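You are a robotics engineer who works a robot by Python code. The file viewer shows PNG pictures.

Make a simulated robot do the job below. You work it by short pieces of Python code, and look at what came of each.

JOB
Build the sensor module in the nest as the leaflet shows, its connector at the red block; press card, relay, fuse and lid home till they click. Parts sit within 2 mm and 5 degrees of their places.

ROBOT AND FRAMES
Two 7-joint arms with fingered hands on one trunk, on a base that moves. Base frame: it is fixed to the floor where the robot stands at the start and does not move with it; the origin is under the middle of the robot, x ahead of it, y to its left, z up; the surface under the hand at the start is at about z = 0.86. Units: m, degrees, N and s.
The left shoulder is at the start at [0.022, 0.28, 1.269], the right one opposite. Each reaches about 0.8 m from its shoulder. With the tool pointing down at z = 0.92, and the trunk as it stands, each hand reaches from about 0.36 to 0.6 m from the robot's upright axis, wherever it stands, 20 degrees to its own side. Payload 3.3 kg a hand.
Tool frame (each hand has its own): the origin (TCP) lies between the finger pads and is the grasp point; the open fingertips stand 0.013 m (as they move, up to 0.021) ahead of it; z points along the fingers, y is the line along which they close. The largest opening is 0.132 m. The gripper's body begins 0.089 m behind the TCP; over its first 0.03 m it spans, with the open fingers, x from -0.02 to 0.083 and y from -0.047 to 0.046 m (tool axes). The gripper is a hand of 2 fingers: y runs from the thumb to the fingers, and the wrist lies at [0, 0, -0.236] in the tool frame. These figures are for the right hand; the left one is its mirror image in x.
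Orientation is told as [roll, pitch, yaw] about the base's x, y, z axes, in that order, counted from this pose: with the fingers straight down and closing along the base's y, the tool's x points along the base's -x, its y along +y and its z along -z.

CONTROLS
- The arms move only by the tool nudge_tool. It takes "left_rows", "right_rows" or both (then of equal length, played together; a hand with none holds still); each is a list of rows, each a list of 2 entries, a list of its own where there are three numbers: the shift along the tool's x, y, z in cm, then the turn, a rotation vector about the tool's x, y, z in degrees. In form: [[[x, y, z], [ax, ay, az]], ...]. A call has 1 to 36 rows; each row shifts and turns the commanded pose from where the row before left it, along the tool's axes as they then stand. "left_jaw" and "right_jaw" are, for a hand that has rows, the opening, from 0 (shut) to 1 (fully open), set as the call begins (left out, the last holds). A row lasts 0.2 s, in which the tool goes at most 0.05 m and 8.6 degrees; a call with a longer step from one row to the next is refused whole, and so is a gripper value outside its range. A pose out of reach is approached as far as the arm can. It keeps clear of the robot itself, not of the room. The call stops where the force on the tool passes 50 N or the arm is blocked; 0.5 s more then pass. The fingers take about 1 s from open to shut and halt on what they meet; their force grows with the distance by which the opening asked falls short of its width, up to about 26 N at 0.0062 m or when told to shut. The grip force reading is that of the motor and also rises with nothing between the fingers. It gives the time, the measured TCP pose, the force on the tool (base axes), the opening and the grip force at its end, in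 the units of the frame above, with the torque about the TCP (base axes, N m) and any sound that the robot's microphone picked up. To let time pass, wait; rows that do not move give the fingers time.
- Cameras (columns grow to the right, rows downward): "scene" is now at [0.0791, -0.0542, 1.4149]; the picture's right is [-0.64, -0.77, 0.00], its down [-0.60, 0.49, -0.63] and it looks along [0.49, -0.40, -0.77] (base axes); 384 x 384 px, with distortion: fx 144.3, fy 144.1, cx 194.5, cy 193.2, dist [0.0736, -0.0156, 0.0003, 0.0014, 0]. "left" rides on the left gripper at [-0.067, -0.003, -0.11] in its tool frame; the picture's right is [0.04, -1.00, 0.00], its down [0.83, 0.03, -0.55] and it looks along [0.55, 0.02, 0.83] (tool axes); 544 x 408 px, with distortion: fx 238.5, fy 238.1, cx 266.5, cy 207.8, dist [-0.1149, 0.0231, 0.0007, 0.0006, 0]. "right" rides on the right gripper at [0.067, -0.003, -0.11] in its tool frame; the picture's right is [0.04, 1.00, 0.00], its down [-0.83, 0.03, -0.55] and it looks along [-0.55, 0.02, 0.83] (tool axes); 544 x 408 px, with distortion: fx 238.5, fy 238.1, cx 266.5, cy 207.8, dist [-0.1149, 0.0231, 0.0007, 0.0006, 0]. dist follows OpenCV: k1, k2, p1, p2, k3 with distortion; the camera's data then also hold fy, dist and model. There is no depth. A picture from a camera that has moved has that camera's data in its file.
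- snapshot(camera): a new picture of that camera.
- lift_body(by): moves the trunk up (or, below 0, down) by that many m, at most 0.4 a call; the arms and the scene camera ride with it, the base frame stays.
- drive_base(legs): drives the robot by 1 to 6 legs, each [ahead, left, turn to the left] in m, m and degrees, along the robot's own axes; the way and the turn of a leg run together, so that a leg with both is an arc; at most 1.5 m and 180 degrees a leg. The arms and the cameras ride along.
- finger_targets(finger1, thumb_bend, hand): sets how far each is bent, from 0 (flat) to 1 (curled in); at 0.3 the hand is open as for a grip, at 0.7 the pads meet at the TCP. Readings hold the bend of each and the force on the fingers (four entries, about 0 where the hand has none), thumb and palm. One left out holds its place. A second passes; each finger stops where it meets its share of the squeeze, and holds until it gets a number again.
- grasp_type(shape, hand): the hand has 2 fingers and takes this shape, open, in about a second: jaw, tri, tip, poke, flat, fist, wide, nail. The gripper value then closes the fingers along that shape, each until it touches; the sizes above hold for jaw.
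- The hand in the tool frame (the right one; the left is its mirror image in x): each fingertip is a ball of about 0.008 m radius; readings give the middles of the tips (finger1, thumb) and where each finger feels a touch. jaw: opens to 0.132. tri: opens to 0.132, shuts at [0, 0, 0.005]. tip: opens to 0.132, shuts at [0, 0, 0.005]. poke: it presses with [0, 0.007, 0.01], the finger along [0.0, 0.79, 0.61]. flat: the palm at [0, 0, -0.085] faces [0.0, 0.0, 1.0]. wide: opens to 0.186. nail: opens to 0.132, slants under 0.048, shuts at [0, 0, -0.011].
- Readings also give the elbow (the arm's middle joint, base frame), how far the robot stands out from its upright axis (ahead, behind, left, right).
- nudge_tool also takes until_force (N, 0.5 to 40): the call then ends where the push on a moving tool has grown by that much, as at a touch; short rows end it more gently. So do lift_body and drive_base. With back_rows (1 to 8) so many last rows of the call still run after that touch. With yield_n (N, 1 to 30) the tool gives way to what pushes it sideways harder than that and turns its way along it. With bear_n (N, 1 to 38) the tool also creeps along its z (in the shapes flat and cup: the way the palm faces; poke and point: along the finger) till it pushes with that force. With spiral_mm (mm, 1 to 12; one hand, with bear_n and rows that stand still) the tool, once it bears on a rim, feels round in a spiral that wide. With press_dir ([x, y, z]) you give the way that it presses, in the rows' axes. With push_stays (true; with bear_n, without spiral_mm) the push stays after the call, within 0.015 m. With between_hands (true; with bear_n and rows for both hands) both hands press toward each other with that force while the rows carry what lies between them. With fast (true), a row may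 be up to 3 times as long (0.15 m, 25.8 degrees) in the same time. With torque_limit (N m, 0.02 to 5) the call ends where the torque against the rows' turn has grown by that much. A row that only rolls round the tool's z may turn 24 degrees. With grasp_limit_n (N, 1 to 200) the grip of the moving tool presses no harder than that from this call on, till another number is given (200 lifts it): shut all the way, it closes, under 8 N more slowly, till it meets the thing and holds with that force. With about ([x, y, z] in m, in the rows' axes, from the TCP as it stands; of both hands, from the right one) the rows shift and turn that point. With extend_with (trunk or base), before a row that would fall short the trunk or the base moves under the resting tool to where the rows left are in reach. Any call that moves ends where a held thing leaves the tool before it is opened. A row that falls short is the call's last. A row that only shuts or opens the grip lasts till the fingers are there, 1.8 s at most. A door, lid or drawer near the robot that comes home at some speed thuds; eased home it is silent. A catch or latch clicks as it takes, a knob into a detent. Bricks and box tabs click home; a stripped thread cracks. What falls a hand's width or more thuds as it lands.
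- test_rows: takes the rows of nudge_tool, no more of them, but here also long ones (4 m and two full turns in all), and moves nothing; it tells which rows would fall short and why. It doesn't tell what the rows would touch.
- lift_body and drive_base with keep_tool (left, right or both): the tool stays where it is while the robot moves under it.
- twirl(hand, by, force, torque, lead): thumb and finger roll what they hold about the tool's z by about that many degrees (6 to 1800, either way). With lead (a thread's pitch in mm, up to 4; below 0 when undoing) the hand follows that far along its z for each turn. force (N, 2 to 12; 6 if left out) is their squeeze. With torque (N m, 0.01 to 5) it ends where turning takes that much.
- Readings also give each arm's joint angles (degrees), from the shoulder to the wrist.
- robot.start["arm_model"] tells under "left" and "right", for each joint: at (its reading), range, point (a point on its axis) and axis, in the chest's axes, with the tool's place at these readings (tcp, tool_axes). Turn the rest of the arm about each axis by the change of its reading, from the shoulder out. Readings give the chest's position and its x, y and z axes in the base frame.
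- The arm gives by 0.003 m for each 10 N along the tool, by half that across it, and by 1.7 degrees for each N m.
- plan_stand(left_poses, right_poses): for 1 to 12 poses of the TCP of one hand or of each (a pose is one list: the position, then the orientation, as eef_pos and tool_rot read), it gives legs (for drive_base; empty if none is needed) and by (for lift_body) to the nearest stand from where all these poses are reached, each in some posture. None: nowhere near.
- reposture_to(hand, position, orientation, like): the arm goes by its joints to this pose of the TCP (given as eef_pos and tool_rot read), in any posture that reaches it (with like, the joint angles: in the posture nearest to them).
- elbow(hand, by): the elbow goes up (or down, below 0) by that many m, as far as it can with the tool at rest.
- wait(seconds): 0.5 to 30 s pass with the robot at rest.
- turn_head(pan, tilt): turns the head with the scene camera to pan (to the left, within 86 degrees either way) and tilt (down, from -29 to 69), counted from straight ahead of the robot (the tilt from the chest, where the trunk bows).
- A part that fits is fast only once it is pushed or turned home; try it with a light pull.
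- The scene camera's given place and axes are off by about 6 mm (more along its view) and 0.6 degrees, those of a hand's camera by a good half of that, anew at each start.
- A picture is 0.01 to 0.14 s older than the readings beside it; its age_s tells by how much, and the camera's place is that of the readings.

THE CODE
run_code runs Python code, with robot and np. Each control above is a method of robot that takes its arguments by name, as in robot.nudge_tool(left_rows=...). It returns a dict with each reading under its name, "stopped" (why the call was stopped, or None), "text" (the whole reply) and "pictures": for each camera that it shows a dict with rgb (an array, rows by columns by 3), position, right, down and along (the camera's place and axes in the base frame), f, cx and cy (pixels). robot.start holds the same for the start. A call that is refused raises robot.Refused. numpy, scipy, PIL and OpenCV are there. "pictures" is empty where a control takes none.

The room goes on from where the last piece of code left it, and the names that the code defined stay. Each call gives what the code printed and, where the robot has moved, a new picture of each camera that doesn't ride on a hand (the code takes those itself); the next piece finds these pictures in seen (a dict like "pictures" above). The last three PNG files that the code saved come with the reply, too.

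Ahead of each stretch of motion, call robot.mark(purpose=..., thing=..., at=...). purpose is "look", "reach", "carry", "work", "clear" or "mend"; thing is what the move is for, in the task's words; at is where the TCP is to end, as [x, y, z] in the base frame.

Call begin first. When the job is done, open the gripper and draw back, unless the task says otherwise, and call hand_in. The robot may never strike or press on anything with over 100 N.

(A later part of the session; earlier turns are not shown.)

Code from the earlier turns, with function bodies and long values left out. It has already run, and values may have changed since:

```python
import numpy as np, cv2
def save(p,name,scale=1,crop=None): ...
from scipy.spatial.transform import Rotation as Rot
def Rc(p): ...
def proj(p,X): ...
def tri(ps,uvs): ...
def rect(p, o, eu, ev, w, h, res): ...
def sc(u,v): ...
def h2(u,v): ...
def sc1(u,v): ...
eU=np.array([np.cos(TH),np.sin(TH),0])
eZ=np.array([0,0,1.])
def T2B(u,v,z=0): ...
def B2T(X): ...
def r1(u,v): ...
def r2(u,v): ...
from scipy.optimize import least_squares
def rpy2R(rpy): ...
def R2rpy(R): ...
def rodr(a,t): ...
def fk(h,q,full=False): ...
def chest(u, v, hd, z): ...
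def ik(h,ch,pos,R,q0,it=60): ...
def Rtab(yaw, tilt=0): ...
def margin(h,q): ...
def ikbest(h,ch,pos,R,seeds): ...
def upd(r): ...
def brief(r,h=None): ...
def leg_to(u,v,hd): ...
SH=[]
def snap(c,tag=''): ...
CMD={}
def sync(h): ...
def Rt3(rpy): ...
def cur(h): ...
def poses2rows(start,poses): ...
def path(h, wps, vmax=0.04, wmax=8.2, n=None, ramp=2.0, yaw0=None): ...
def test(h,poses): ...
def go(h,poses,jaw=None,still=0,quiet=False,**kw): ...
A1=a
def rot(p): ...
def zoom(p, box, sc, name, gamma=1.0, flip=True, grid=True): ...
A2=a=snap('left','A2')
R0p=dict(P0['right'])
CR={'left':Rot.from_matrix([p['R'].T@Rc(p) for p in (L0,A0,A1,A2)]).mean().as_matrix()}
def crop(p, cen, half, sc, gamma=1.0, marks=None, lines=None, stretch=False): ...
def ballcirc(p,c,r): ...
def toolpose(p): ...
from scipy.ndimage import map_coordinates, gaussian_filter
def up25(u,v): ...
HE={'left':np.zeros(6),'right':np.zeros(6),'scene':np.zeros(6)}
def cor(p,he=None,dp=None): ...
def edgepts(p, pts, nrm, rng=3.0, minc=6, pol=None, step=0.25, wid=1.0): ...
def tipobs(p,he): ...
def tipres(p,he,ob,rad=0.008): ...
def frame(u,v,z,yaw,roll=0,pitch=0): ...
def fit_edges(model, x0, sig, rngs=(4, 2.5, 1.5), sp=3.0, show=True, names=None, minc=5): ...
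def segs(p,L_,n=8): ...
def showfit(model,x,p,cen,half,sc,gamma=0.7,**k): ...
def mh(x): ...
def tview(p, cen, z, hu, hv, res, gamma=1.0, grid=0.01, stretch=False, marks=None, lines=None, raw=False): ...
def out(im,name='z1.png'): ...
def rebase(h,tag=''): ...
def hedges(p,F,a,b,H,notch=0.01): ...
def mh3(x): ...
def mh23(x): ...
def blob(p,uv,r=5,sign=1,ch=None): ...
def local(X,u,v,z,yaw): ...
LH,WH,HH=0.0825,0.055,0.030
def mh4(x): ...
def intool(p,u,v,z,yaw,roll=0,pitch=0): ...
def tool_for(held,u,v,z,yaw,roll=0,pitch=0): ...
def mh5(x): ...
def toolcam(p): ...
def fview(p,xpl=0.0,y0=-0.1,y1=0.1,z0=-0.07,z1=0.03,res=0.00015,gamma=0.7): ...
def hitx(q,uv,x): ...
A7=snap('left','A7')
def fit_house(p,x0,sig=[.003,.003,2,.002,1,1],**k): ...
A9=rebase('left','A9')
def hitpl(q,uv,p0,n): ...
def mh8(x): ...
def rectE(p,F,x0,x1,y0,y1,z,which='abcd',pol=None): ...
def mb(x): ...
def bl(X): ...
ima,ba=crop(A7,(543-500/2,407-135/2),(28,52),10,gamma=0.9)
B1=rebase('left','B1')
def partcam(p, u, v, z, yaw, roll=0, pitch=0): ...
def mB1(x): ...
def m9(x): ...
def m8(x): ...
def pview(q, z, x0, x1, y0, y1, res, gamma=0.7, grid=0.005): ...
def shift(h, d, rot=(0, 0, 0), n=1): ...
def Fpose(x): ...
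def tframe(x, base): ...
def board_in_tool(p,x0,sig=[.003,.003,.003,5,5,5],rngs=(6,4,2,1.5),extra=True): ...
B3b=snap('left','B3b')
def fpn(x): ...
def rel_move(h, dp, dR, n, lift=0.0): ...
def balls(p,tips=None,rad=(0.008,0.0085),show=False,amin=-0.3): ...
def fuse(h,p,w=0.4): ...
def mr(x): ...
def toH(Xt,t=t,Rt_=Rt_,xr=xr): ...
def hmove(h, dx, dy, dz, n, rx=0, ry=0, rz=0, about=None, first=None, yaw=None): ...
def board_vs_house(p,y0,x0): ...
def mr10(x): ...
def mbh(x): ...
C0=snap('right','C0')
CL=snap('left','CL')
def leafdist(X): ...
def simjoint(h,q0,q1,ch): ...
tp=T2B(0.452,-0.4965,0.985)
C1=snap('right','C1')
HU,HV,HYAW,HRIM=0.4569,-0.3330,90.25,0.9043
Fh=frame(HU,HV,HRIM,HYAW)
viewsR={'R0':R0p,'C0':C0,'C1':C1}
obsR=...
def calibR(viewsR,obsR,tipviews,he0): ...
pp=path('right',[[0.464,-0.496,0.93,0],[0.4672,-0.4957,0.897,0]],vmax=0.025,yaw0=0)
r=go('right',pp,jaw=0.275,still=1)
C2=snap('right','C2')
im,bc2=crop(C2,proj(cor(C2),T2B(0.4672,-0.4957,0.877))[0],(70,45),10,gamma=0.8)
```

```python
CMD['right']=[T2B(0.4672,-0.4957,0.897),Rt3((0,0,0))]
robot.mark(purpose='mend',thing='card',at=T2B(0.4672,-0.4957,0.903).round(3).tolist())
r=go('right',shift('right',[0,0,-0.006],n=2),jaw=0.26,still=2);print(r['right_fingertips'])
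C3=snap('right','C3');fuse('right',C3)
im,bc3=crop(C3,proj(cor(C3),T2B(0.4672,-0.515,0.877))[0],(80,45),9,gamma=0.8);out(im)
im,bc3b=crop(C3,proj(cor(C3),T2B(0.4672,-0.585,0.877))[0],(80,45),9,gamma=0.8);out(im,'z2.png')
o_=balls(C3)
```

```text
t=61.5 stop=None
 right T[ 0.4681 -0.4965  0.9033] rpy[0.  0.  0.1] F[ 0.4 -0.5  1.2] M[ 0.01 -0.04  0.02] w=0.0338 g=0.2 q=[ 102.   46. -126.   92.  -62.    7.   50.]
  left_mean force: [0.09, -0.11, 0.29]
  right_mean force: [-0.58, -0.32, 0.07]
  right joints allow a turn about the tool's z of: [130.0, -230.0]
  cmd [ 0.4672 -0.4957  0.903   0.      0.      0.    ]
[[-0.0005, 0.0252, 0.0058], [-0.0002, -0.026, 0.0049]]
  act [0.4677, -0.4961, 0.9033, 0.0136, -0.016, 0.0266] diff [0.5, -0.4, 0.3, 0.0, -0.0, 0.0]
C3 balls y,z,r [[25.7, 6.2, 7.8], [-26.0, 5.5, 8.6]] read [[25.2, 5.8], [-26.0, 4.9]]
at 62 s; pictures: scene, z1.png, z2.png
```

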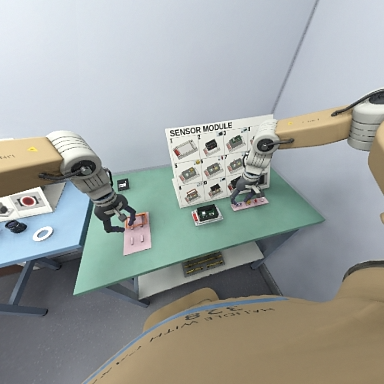

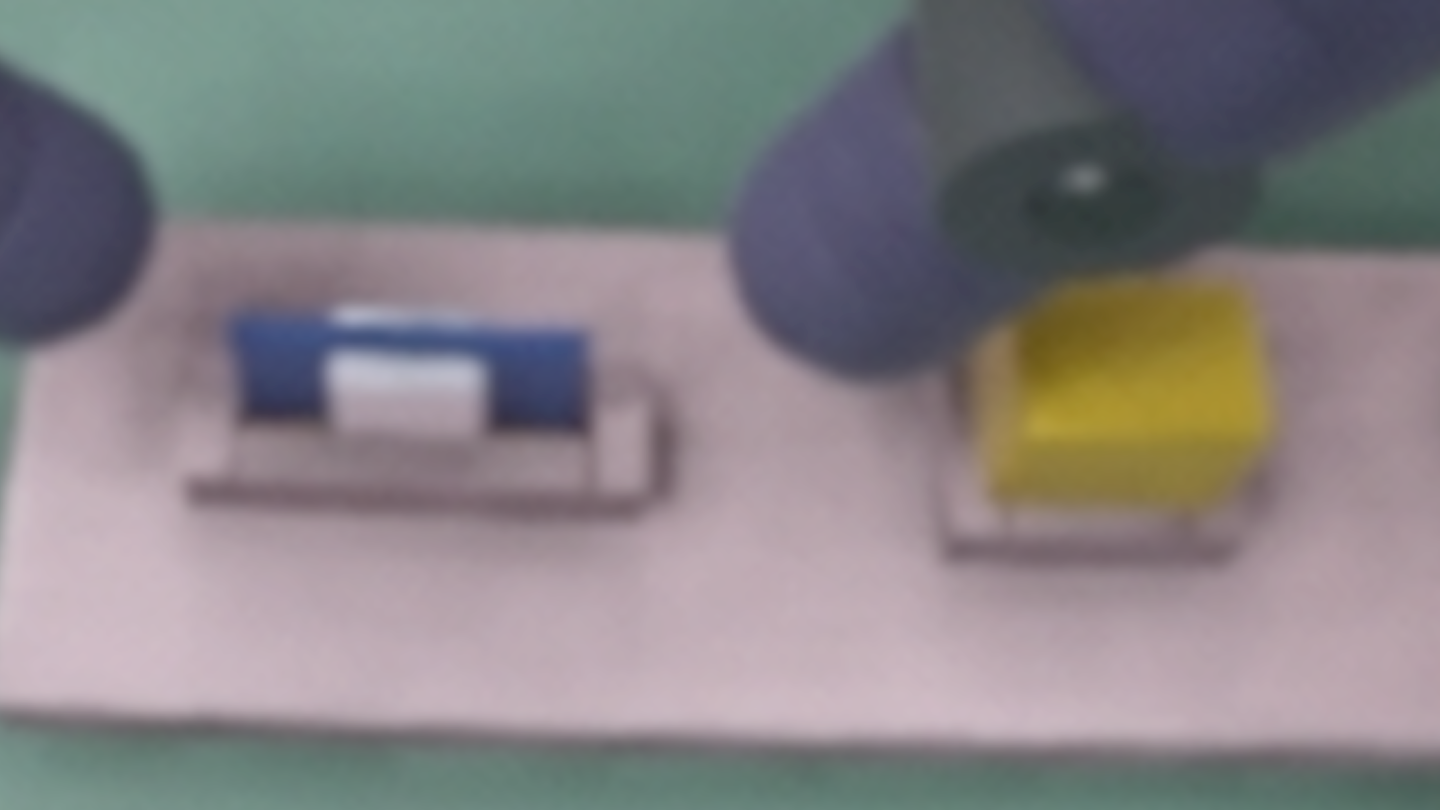

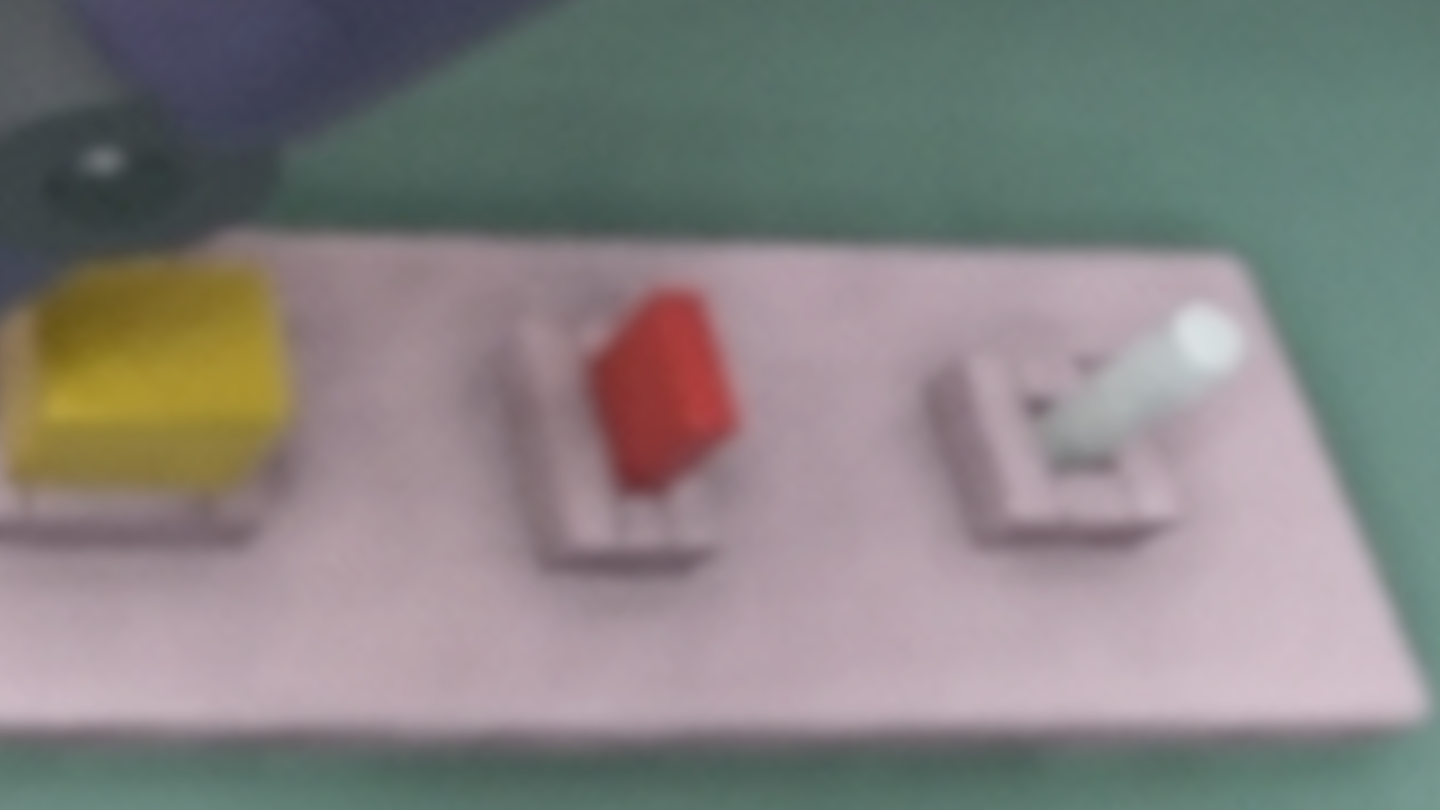

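```python
def stripE(p,F,Ls,Ws,kind):
    a,b=Ls/2,Ws/2
    if kind=='L': return [(p,F([a,-b,0]),F([-a,-b,0])),(p,F([-a,-b,0]),F([-a,b,0])),(p,F([a,b,0]),F([-a,b,0])),(p,F([a,-b,0]),F([a,b,0]),[1,1,1])]
    return [(p,F([-a,b,0]),F([-a,-b,0])),(p,F([a,b,0]),F([a,0,0])),(p,F([0.075,-b,0]),F([0.045,-b,0])),(p,F([-0.005,-b,0]),F([-a,-b,0])),(p,F([a,b,0]),F([-a,b,0]))]
def ms(x):
    u,v,z,yaw,Ls,Ws=x;F=frame(u,v,z,yaw);return stripE(C3,F,Ls,Ws,'R')+stripE(C1,F,Ls,Ws,'R')+stripE(C0,F,Ls,Ws,'R')
xs=fit_edges(ms,[0.4672,-0.5535,0.8665,90.2,0.18,0.04],[.003,.003,.002,1,.003,.002],names='u v z yaw L W'.split(),minc=3)
LS,WS=0.180,0.040
def fit_strip(p,kind,x0=None,sig=[.003,.003,.003,1]):
    def m(x): return stripE(p,frame(*x),LS,WS,kind)
    x=fit_edges(m,x0 if x0 is not None else [0.4672,-0.5535,0.8665,90.2],sig,names='u v z yaw'.split(),minc=3);return x,partcam(p,*x),m
s3,k3,m3=fit_strip(C3,'R');s2,k2,_=fit_strip(C2,'R');s1,k1,_=fit_strip(C1,'R')
def mL(x):
    p=A7;F=frame(*x);a,b=LS/2,WS/2
    return [(p,F([a,-b,0]),F([-a,-b,0])),(p,F([-a,-b,0]),F([-a,-0.008,0])),(p,F([-a,b,0]),F([-a,0.005,0])),(p,F([a,b,0]),F([-a,b,0])),(p,F([a,-b,0]),F([a,b,0]))]
s7=fit_edges(mL,[0.4672,-0.5545,0.8677,90.2],[.003,.003,.003,1],rngs=(1.5,1),names='u v z yaw'.split());k7=partcam(A7,*s7)
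prs={'card TL':(ba(249,652),bc3(229,318)),'card TR':(ba(258,528),bc3(591,335)),'card BL':(ba(262,775),bc3(241,418)),'holder TL':(ba(308,803),bc3(186,476)),'holder BL':(ba(312,852),bc3(190,503)),
'relay NL':(ba(325,405),bc3(1020,433)),'relay NR':(ba(328,338),bc3(1272,438)),'relay FR':(ba(225,340),bc3(1248,283)),'relay NL low':(ba(327,515),bc3(988,500)),
'fuse N':(ba(327,245),bc3b(712,428)),'fuse F':(ba(242,246),bc3b(672,288)),'pipe':(ba(290,104),bc3b(1207,340))}
for k,(a_,b_) in prs.items():
    X,e=tri([k7,k3],[a_,b_]);print(k,(X*1000).round(1),round(e[0]*1000,2))
for p,s_ in ((C2,s2),(C3,s3)): print(p['tag'],'strip top in tool at card',intool(p,*B2T(frame(*s_)([0.058,0,0])),0)[0]*1000,'at relay',intool(p,*B2T(frame(*s_)([0.012,0,0])),0)[0]*1000)
out(showfit(m3,s3,C3,T2B(0.4672,-0.5535,0.867),(150,45),4.5))
```

```text
fit u=0.4655(0.0003) v=-0.5525(0.0002) z=0.8689(0.0006) yaw=89.9243(0.0559) L=0.1750(0.0007) W=0.0389(0.0002) medres 0.24 n=270
fit u=0.4676(0.0001) v=-0.5540(0.0001) z=0.8647(0.0001) yaw=89.9528(0.0508) medres 0.06 n=116
fit u=0.4672(0.0001) v=-0.5537(0.0001) z=0.8652(0.0001) yaw=89.9932(0.0519) medres 0.08 n=113
fit u=0.4664(0.0001) v=-0.5529(0.0002) z=0.8647(0.0004) yaw=90.0004(0.0770) medres 0.08 n=93
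fit u=0.4676(0.0001) v=-0.5554(0.0010) z=0.8663(0.0007) yaw=90.1778(0.1122) medres 0.06 n=63
card TL [72.2 -0.1 20.7] 0.25
card TR [48.3  0.1 21. ] 0.01
card BL [72.3  0.4  7.4] 0.17
holder TL [76.   4.9  6.4] 0.04
holder BL [76.3  4.8  1.1] 0.16
relay NL [20.7  6.3 21.1] 0.0
relay NR [ 4.3  6.4 21.4] 0.06
relay FR [ 3.9 -5.3 21.3] 0.19
relay NL low [20.   5.6  8.3] 0.13
fuse N [-25.1   5.7  20.2] 0.24
fuse F [-25.   -4.7  20.4] 0.21
pipe [-61.1   0.4  24.2] 0.45
C2 strip top in tool at card [-0.07345674  2.83070042 35.85415401] at relay [ -0.09696824 -43.16385065  36.56176886]
C3 strip top in tool at card [ 0.34786027  0.09289188 38.99332287] at relay [  0.37659515 -45.90708469  38.9568531 ]
at 62 s; pictures: z1.png
```

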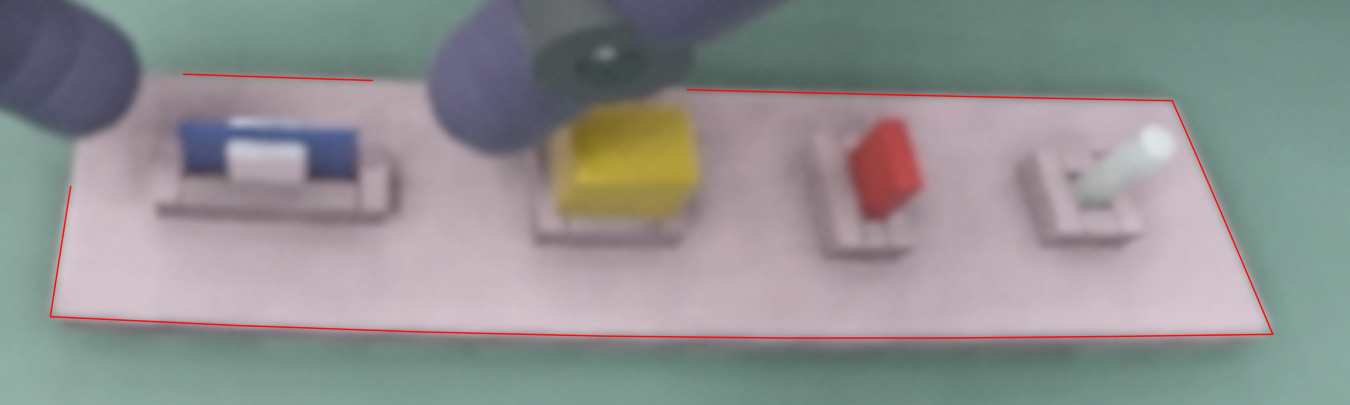

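```python
robot.mark(purpose='reach',thing='card',at=T2B(0.4672,-0.494,0.890).round(3).tolist())
p0,Rr0=CMD['right']
pp=[(p0+Rr0@np.array(d),Rr0) for d in ([0.0004,0.002,0.003],[0.0006,0.0024,0.008],[0.0006,0.0024,0.012],[0.0006,0.0024,0.0132])]
r=go('right',pp,until_force=3);print(r['right_fingertips'])
C4=snap('right','C4');fuse('right',C4)
s4,k4,m4=fit_strip(C4,'R',s3)
print('card top in tool',intool(C4,*B2T(frame(*s4)([0.0602,0,0.0208])),0)[0]*1000)
tc=toolcam(C4);im,bc4=crop(C4,proj(tc,[0,0,0.01])[0],(60,36),11,gamma=0.8);out(im);o_=balls(C4)
```

```text
t=62.7 stop=None
 right T[ 0.4662 -0.4922  0.8896] rpy[0.  0.  0.2] F[ 1.   0.2 -0.2] M[ 0.02  0.01 -0.02] w=0.0338 g=0.1 q=[ 100.   46. -126.   91.  -60.    6.   51.]
  right joints allow a turn about the tool's z of: [130.0, -230.0]
  cmd [ 0.4671 -0.4937  0.8901  0.0136 -0.016   0.0266]
[[-0.0005, 0.0252, 0.0058], [-0.0002, -0.026, 0.0049]]
  act [0.4662, -0.4928, 0.8899, -0.0217, 0.003, 0.0917] diff [-0.9, 0.8, -0.2, -0.0, 0.0, 0.1]
fit u=0.4670(0.0001) v=-0.5530(0.0001) z=0.8655(0.0001) yaw=90.0448(0.0496) medres 0.07 n=121
card top in tool [-1.80219675 -0.42932818  3.80543668]
C4 balls y,z,r [[25.6, 6.3, 7.7], [-25.8, 5.5, 8.5]] read [[25.2, 5.8], [-26.0, 4.9]]
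at 63 s; pictures: scene, z1.png
```

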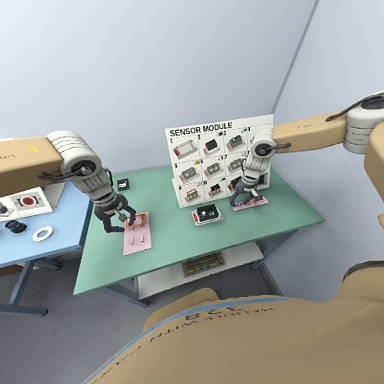

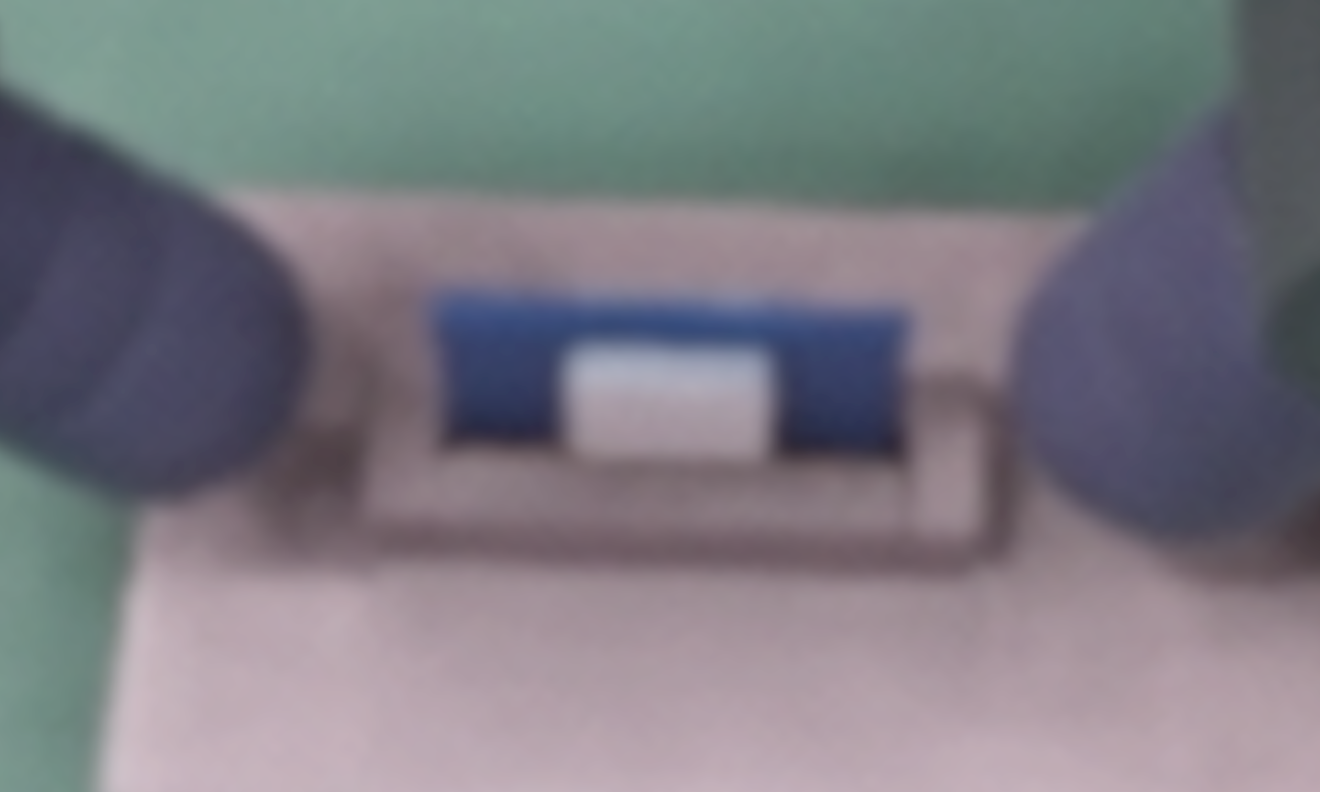

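```python
r=go('right',shift('right',[-0.0016,-0.0002,-0.0007],n=1),still=1)
C5=snap('right','C5')
s5,k5,m5=fit_strip(C5,'R',s4)
ct=intool(C5,*B2T(frame(*s5)([0.0602,0,0.0208])),0)[0];print('card top in tool',ct*1000)
tc=toolcam(C5);im,bc5=crop(C5,proj(tc,[0,0,0.01])[0],(60,36),11,gamma=0.8);out(im)
```

```text
t=63.2 stop=None
 right T[ 0.468  -0.4928  0.8915] rpy[0.  0.  0.1] F[-0.9  1.   0.2] M[-0.04  0.03  0.02] w=0.0338 g=0.0 q=[ 100.   45. -126.   90.  -60.    6.   50.]
  right joints allow a turn about the tool's z of: [130.0, -230.0]
  cmd [ 0.4678 -0.493   0.8906 -0.0217  0.003   0.0917]
fit u=0.4677(0.0001) v=-0.5531(0.0001) z=0.8656(0.0001) yaw=90.0530(0.0490) medres 0.09 n=122
card top in tool [0.86220276 0.07166014 4.94996849]
at 63 s; pictures: scene, z1.png
```

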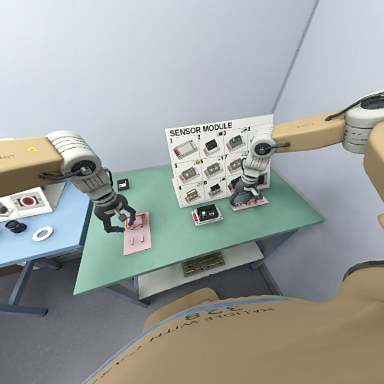

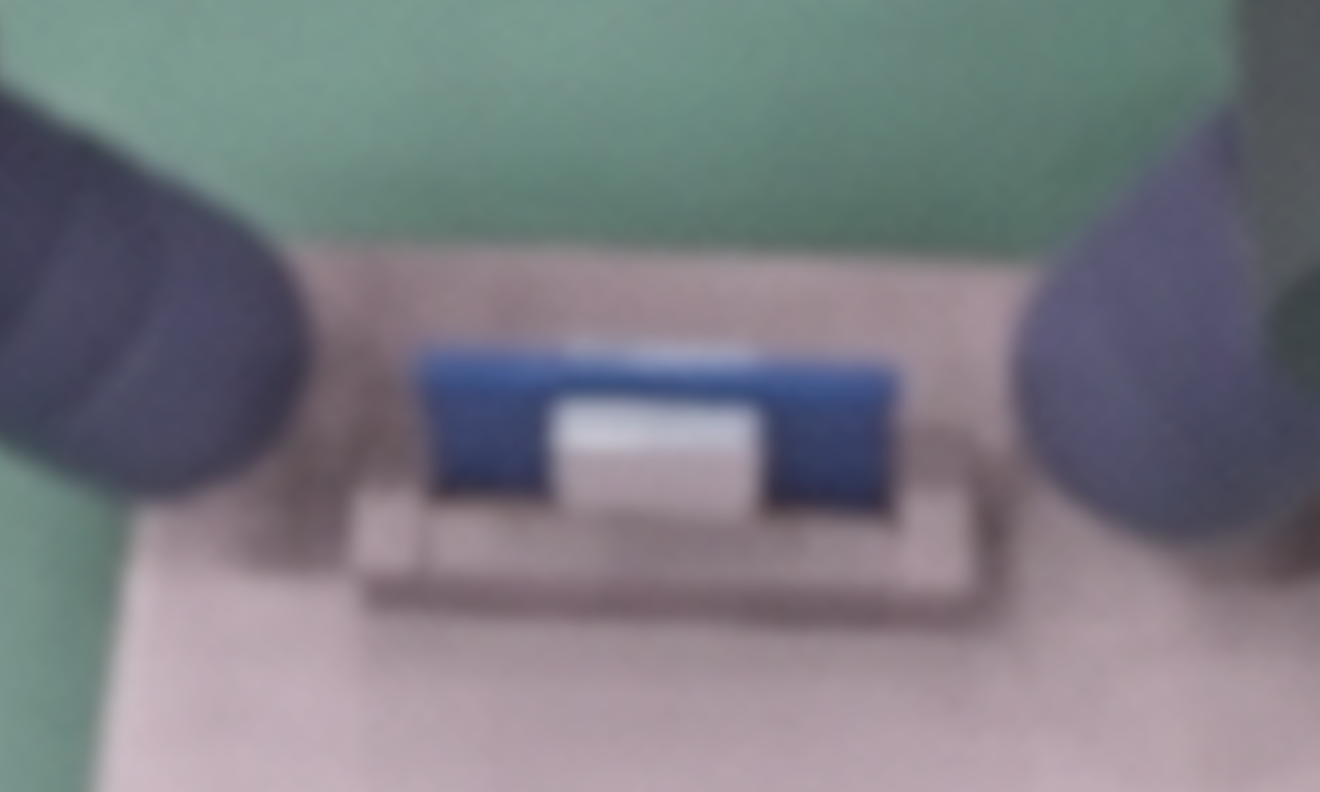

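```python
r=go('right',[],jaw=0.14,still=4,grasp_limit_n=4.5);print(r['right_fingertips'],r['right_finger forces'])
C6=snap('right','C6')
s6,k6,m6=fit_strip(C6,'R',s5)
ct=intool(C6,*B2T(frame(*s6)([0.0602,0,0.0208])),0)[0];print('pocket-based card top in tool',ct*1000)
tc=toolcam(C6);im,bc6=crop(C6,proj(tc,[0,0,0.01])[0],(60,36),11,gamma=0.8);out(im)
```

```text
t=64.8 stop=None
 right T[ 0.4679 -0.4926  0.8916] rpy[0.  0.  0.2] F[ 0.4  0.6 -0.2] M[-0.03  0.02  0.  ] w=0.0214 g=2.6 q=[ 100.   45. -126.   90.  -60.    6.   50.]
  left_mean force: [0.11, -0.2, -0.31]
  right_mean force: [0.25, 0.01, 0.1]
  right_touch: [[0.0022, 0.0114, 0.004], [0.0021, -0.0121, 0.0048]]
  right joints allow a turn about the tool's z of: [130.0, -230.0]
  cmd [ 0.4678 -0.493   0.8906 -0.0217  0.003   0.0917]
[[0.0002, 0.0181, 0.0052], [-0.0002, -0.0191, 0.004]] [2.5, 0.0, 0.1, 0.1, 2.5, 0.0]
fit u=0.4677(0.0001) v=-0.5531(0.0001) z=0.8656(0.0001) yaw=90.0414(0.0497) medres 0.08 n=121
pocket-based card top in tool [ 0.78448105 -0.111871    5.03078798]
at 65 s; pictures: scene, z1.png
```

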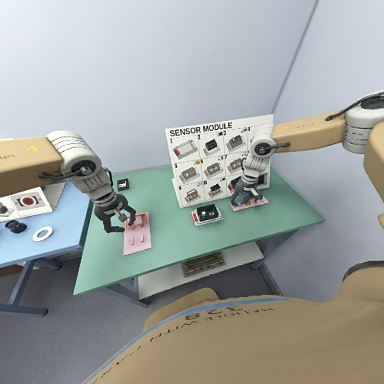

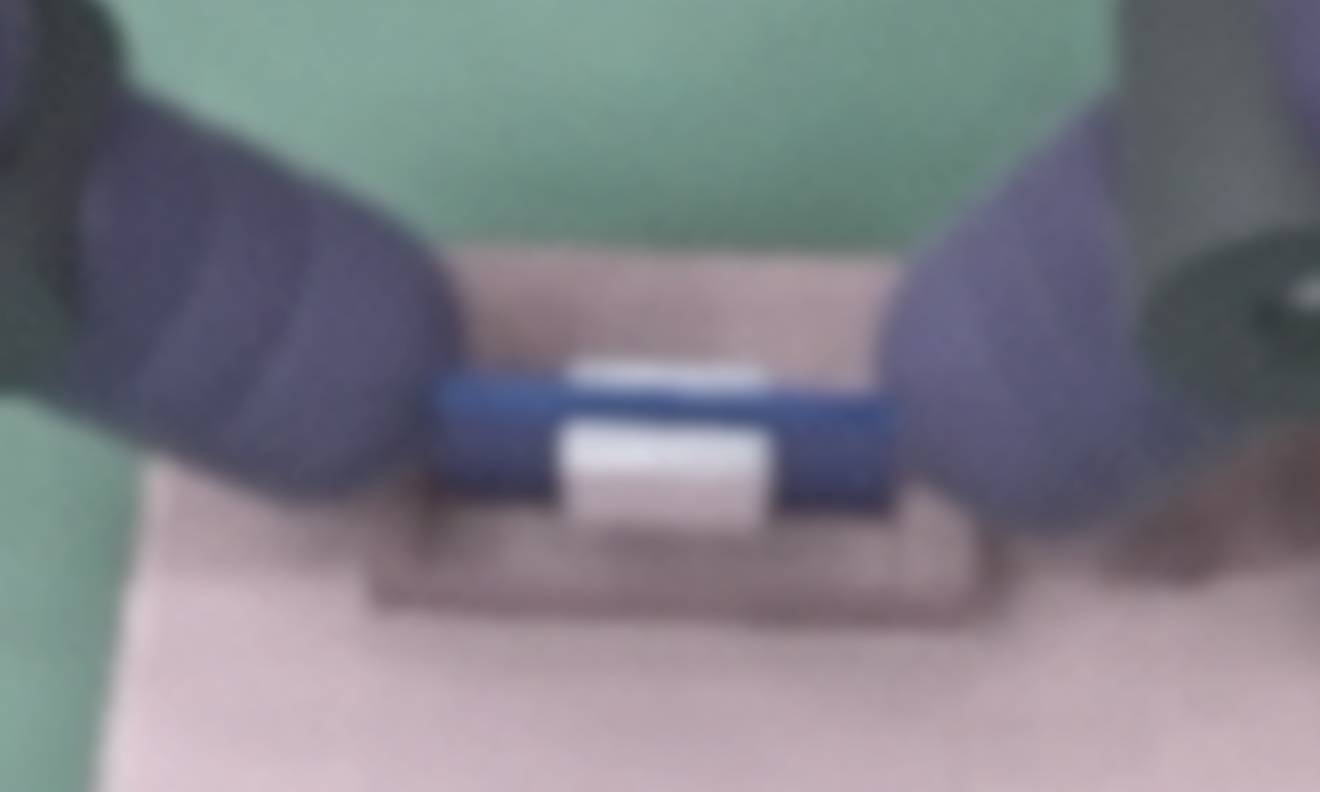

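```python
robot.mark(purpose='mend',thing='card',at=(CMD['right'][0]-eU*0.0017).round(3).tolist())
r=go('right',[],jaw=0.215,still=1,quiet=True)
r=go('right',shift('right',[0.0016,0,0.0],n=2),still=1);print(r['right_fingertips'])
C7=snap('right','C7')
s7_,k7_,m7_=fit_strip(C7,'R',s6)
ct=intool(C7,*B2T(frame(*s7_)([0.0602,0,0.0208])),0)[0];print('pocket-based card top in tool',ct*1000)
tc=toolcam(C7);im,bc7=crop(C7,proj(tc,[0,0,0.01])[0],(60,36),11,gamma=0.8);out(im);o_=balls(C7)
```

```text
t=66.5 stop=None
 right T[ 0.4671 -0.4937  0.891 ] rpy[0.  0.  0.2] F[ 0.4  0.6 -0.6] M[-0.03 -0.01  0.01] w=0.0277 g=0.0 q=[ 100.   45. -126.   91.  -60.    6.   50.]
  right joints allow a turn about the tool's z of: [130.0, -230.0]
  cmd [ 0.4662 -0.493   0.8906 -0.0217  0.003   0.0917]
[[0.0002, 0.0216, 0.0048], [0.0005, -0.0217, 0.0049]]
fit u=0.4676(0.0001) v=-0.5533(0.0001) z=0.8643(0.0001) yaw=90.0201(0.0505) medres 0.09 n=122
pocket-based card top in tool [-0.95218723 -0.23728633  4.31709551]
C7 balls y,z,r [[21.8, 6.2, 7.5], [-22.4, 5.4, 8.6]] read [[21.6, 4.8], [-21.7, 4.9]]
at 67 s; pictures: scene, z1.png
```

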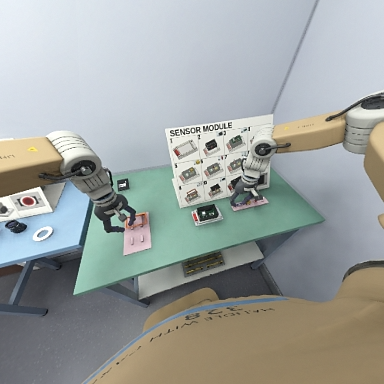

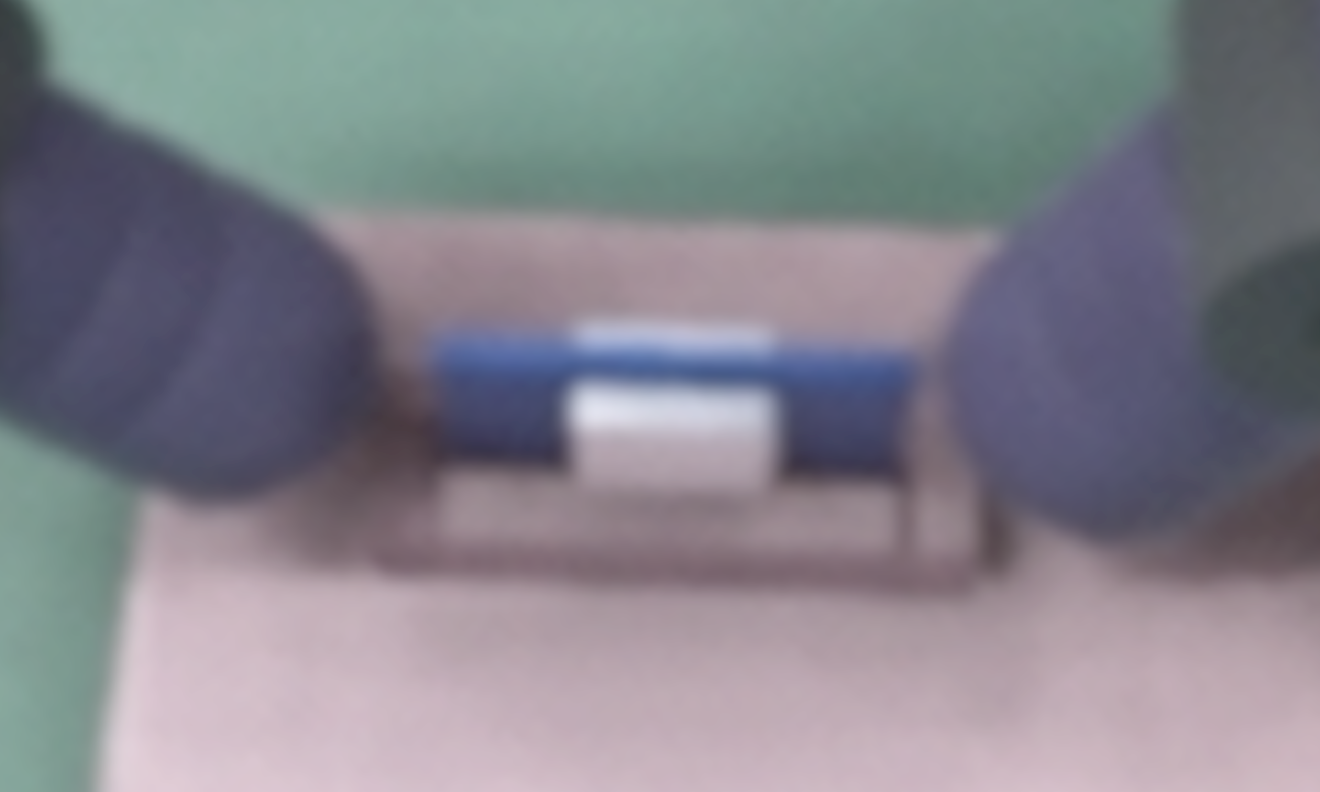

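```python
r=go('right',[],jaw=0.14,still=3,grasp_limit_n=4.5);print(r['right_fingertips'],r['right_finger forces'])
C8=snap('right','C8')
s8_,k8_,m8_=fit_strip(C8,'R',s7_)
ct=intool(C8,*B2T(frame(*s8_)([0.0602,0,0.0208])),0)[0];print('pocket-based card top in tool',ct*1000)
tc=toolcam(C8);im,bc8=crop(C8,proj(tc,[0,0,0.01])[0],(60,36),11,gamma=0.8);out(im)
```

```text
t=67.7 stop=None
 right T[ 0.4673 -0.494   0.8911] rpy[0.  0.  0.1] F[ 0.6 -0.8  0. ] M[-0.01 -0.01 -0.01] w=0.0214 g=4.2 q=[ 100.   45. -126.   91.  -60.    6.   50.]
  left_mean force: [-0.11, 0.02, -0.31]
  right_mean force: [0.07, -0.2, 0.17]
  right_touch: [[0.0011, 0.0126, 0.0052], [0.0008, -0.0123, 0.0046]]
  right joints allow a turn about the tool's z of: [130.0, -230.0]
  cmd [ 0.4662 -0.493   0.8906 -0.0217  0.003   0.0917]
[[0.0, 0.0184, 0.0051], [0.001, -0.0187, 0.0054]] [3.6, 0.0, 0.0, 0.1, 3.9, 0.1]
fit u=0.4675(0.0001) v=-0.5533(0.0001) z=0.8644(0.0001) yaw=90.0188(0.0506) medres 0.08 n=122
pocket-based card top in tool [-0.71412466  0.0151695   4.35738582]
at 68 s; pictures: scene, z1.png
```

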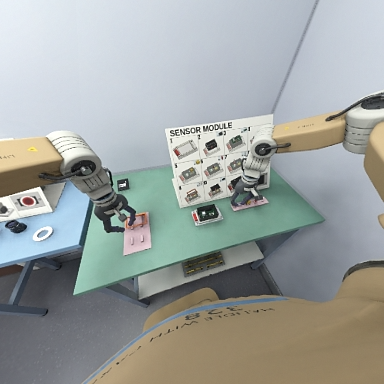

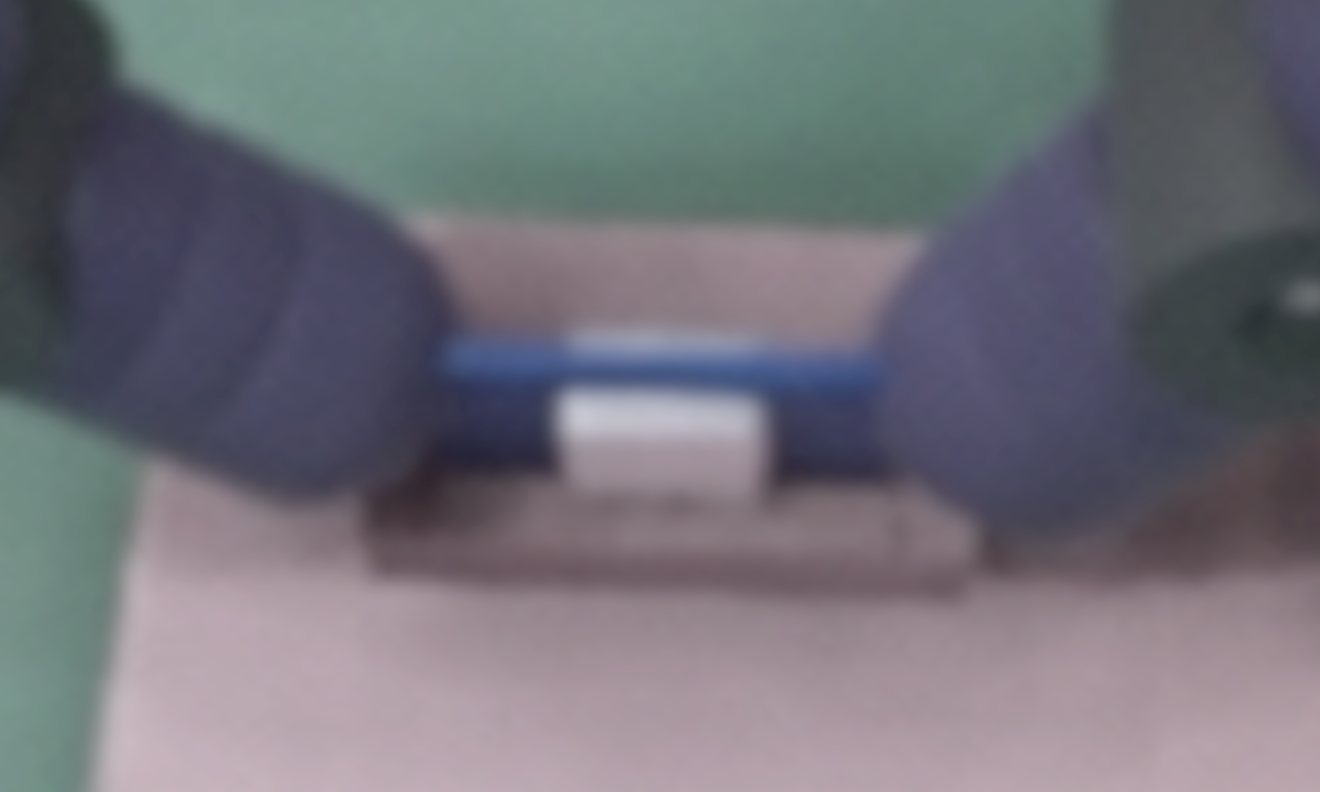

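```python
robot.mark(purpose='carry',thing='card',at=T2B(0.4715,-0.342,0.91).round(3).tolist())
p0,Rr0=CMD['right']
pp=[(p0+eZ*d,Rr0) for d in (0.002,0.005,0.009,0.015,0.022)]
r=go('right',pp,still=1);print(r['right_fingertips'],r['right_finger forces'])
C9=snap('right','C9');fuse('right',C9)
tc=toolcam(C9);im,bc9=crop(C9,proj(tc,[0,0,0.01])[0],(45,30),14,gamma=0.8);out(im)
```

```text
t=69.2 stop=None
 right T[ 0.4666 -0.493   0.9128] rpy[0.  0.  0.2] F[ 0.3 -0.1 -0.4] M[ 0.01 -0.01 -0.01] w=0.0205 g=3.0 q=[ 103.   46. -125.   93.  -64.    7.   51.]
  right_touch: [[0.0018, 0.0114, 0.005], [0.0011, -0.0123, 0.0055]]
  right joints allow a turn about the tool's z of: [130.0, -230.0]
  cmd [ 0.4662 -0.493   0.9126 -0.0217  0.003   0.0917]
[[0.0, 0.0184, 0.0051], [0.001, -0.0187, 0.0054]] [2.6, 0.0, 0.0, 0.0, 2.8, 0.1]
  act [0.4666, -0.493, 0.9129, -0.0207, -0.0454, 0.0953] diff [0.3, 0.0, 0.2, 0.0, -0.0, 0.0]
at 69 s; pictures: scene, z1.png
```

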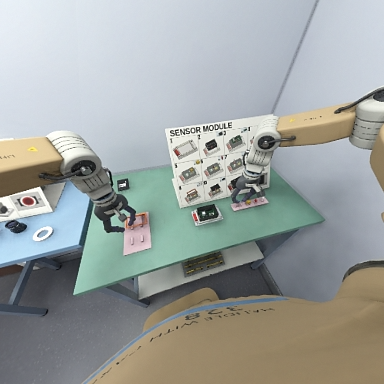

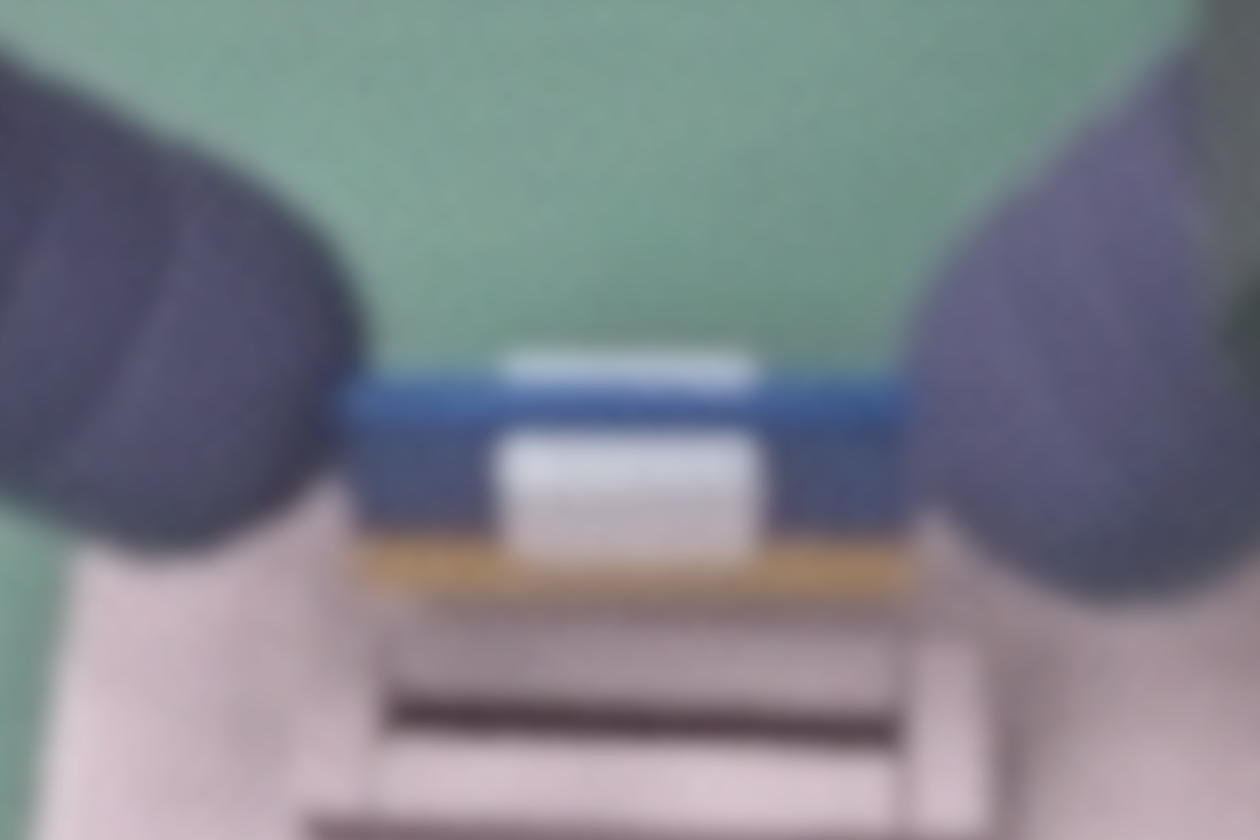

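```python
def cardrows(p):
    tc=toolcam(p);o=[]
    for y in (0.008,-0.008):
        zs=np.linspace(-0.01,0.04,201);X=np.c_[np.zeros(201),np.full(201,y),zs];uv=proj(tc,X)
        im=p['rgb'].astype(float);c=np.stack([np.mean([map_coordinates(im[...,k],[uv[:,1],uv[:,0]+d],order=1) for d in (-2,-1,0,1,2)],0) for k in range(3)],1)
        bl_=c[:,2]-0.5*(c[:,0]+c[:,1]);g=np.gradient(gaussian_filter(bl_,2));ye=0.5*(c[:,0]+c[:,1])-c[:,2]
        i=g[:100].argmax();j=60+(-g[60:]).argmax();k=j+gaussian_filter(ye,2)[j:j+40].argmax()
        o.append([round(float(uv[n,1]),2) for n in (i,j,k)])
    return o
C10=snap('right','C10')
for p in (C5,C6,C7,C8,C9,C10): print(p['tag'],cardrows(p))
tc=toolcam(C10);im,bc10=crop(C10,proj(tc,[0,0,0.01])[0],(45,30),14,gamma=0.8);out(im)
```

```text
C5 [[191.34, 178.53, 175.72], [190.14, 177.42, 171.11]]
C6 [[188.84, 185.16, 177.39], [187.66, 176.86, 173.2]]
C7 [[192.73, 189.07, 180.86], [191.52, 187.88, 179.74]]
C8 [[192.26, 188.4, 180.27], [191.29, 187.44, 179.35]]
C9 [[190.42, 178.72, 176.46], [190.37, 178.38, 176.11]]
C10 [[190.42, 178.53, 176.46], [190.37, 178.38, 176.11]]
at 69 s; pictures: z1.png
```

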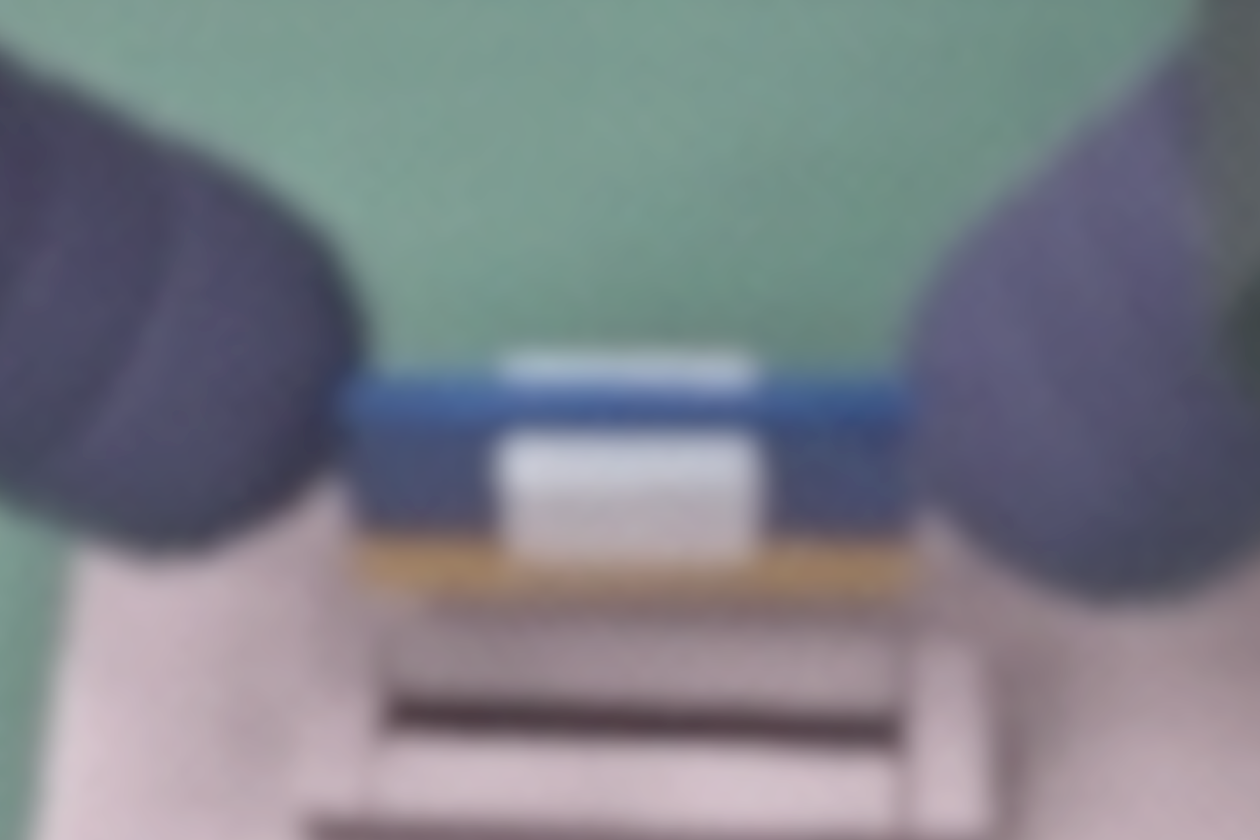

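```python
r=upd(robot.wait(seconds=0.5));brief(r,'right');print(r['right_finger forces'])
C11=snap('right','C11')
def shiftof(p,q,box):
    x0,y0,x1,y1=box;a=cv2.GaussianBlur(p['rgb'].astype(np.float32),(0,0),0.8);b=cv2.GaussianBlur(q['rgb'].astype(np.float32),(0,0),0.8)
    yy,xx=np.mgrid[y0:y1,x0:x1].astype(float);A_=a[y0:y1,x0:x1]
    def f(d): return (np.stack([map_coordinates(b[...,k],[yy+d[1],xx+d[0]],order=3) for k in range(3)],-1)*d[2]+d[3]-A_).ravel()
    return least_squares(f,[0.01,0.01,1,0],diff_step=None,x_scale=[1,1,.1,5]).x[:2].round(2)
c_=proj(toolcam(C9),[0,0,0.012])[0];print(c_)
cx_,cy_=int(c_[0]),int(c_[1])
for p in (C10,C11): print(p['tag'],cardrows(p),shiftof(C9,p,(cx_-17,cy_-8,cx_,cy_+7)),shiftof(C9,p,(cx_,cy_-8,cx_+17,cy_+7)))
```

```text
t=69.7 stop=None
 right T[ 0.4667 -0.493   0.9128] rpy[0.  0.  0.2] F[ 0.9 -0.3  0.2] M[-0.01 -0.01  0.01] w=0.0205 g=3.2 q=[ 103.   46. -125.   93.  -64.    7.   51.]
  left_mean force: [0.41, -0.14, -0.28]
  right_mean force: [0.26, 0.08, -0.17]
  right_touch: [[0.0018, 0.0123, 0.0051], [0.001, -0.0117, 0.0046]]
[2.6, 0.0, 0.0, 0.0, 2.7, 0.0]
[266.58960678 184.88558648]
C10 [[190.42, 178.53, 176.46], [190.37, 178.38, 176.11]] [0.01 0.01] [0. 0.]
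C11 [[190.42, 178.53, 176.46], [190.37, 178.38, 176.11]] [ 0.01 -0.  ] [0.01 0.01]
at 70 s; pictures: scene
```

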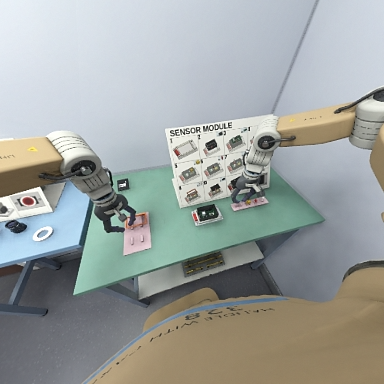

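```python
print('old',HE['right'][:3]*1000,np.degrees(HE['right'][3:]))
# left hand's ball radii for reference, and a new fit with tips read at several openings
def calib_tips(h,pics,he0,rad,sig_t=0.002,sig_r=0.15):
    x=np.r_[he0,np.zeros(4*len(pics)),rad]
    for it in range(3):
        TO=[]
        for i,p in enumerate(pics):
            q=dict(p);q['tips']=np.c_[np.zeros(2),p['tips'][:,1:]+x[6+4*i:10+4*i].reshape(2,2)];q['rng']=2.5;TO.append(tipobs(q,x[:6]))
        def f(x):
            res=[(x[:3]-he0[:3])/sig_t,(x[3:6]-he0[3:])/np.radians(sig_r),x[6:-2]/0.0005,(x[-2:]-rad)/0.0003]
            for i,p in enumerate(pics):
                q=dict(p);q['tips']=np.c_[np.zeros(2),p['tips'][:,1:]+x[6+4*i:10+4*i].reshape(2,2)]
                for j in (0,1): res.append(tipres(q,x[:6],[TO[i][j]],x[-2+j])/0.7)
            return np.concatenate(res)
        so=least_squares(f,x,loss='soft_l1',x_scale=0.001);x=so.x
    print(h,(x[:3]*1000).round(2),np.degrees(x[3:6]).round(2),(x[-2:]*1000).round(2),np.sqrt(np.diag(np.linalg.inv(so.jac.T@so.jac)))[:3]*1000)
    return x[:6]
hl_=calib_tips('left',[A1,A2,A7,A9,B1,B3b,CL],HE['left'],np.array([0.008,0.0087]))
print('left old',HE['left'][:3]*1000,np.degrees(HE['left'][3:]))
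hr_=calib_tips('right',[C0,C1,C3,C7],HE['right'],np.array([0.008,0.0087]))
```

```text
old [0.35006039 0.03896784 3.02455074] [-0.74197074 -0.04490908  0.12246347]
left [ 1.33 -3.73  3.83] [-0.07  0.17 -0.3 ] [8.15 8.67] [0.41577681 0.35374075 0.69797582]
left old [ 1.57401901 -3.54007817  2.35134076] [-0.07109719  0.17945104 -0.2429068 ]
right [0.16 0.19 3.02] [-0.74 -0.03 -0.06] [8.08 8.32] [0.47502825 0.37314859 0.59850742]
at 70 s; pictures: none, as the robot has not moved
```

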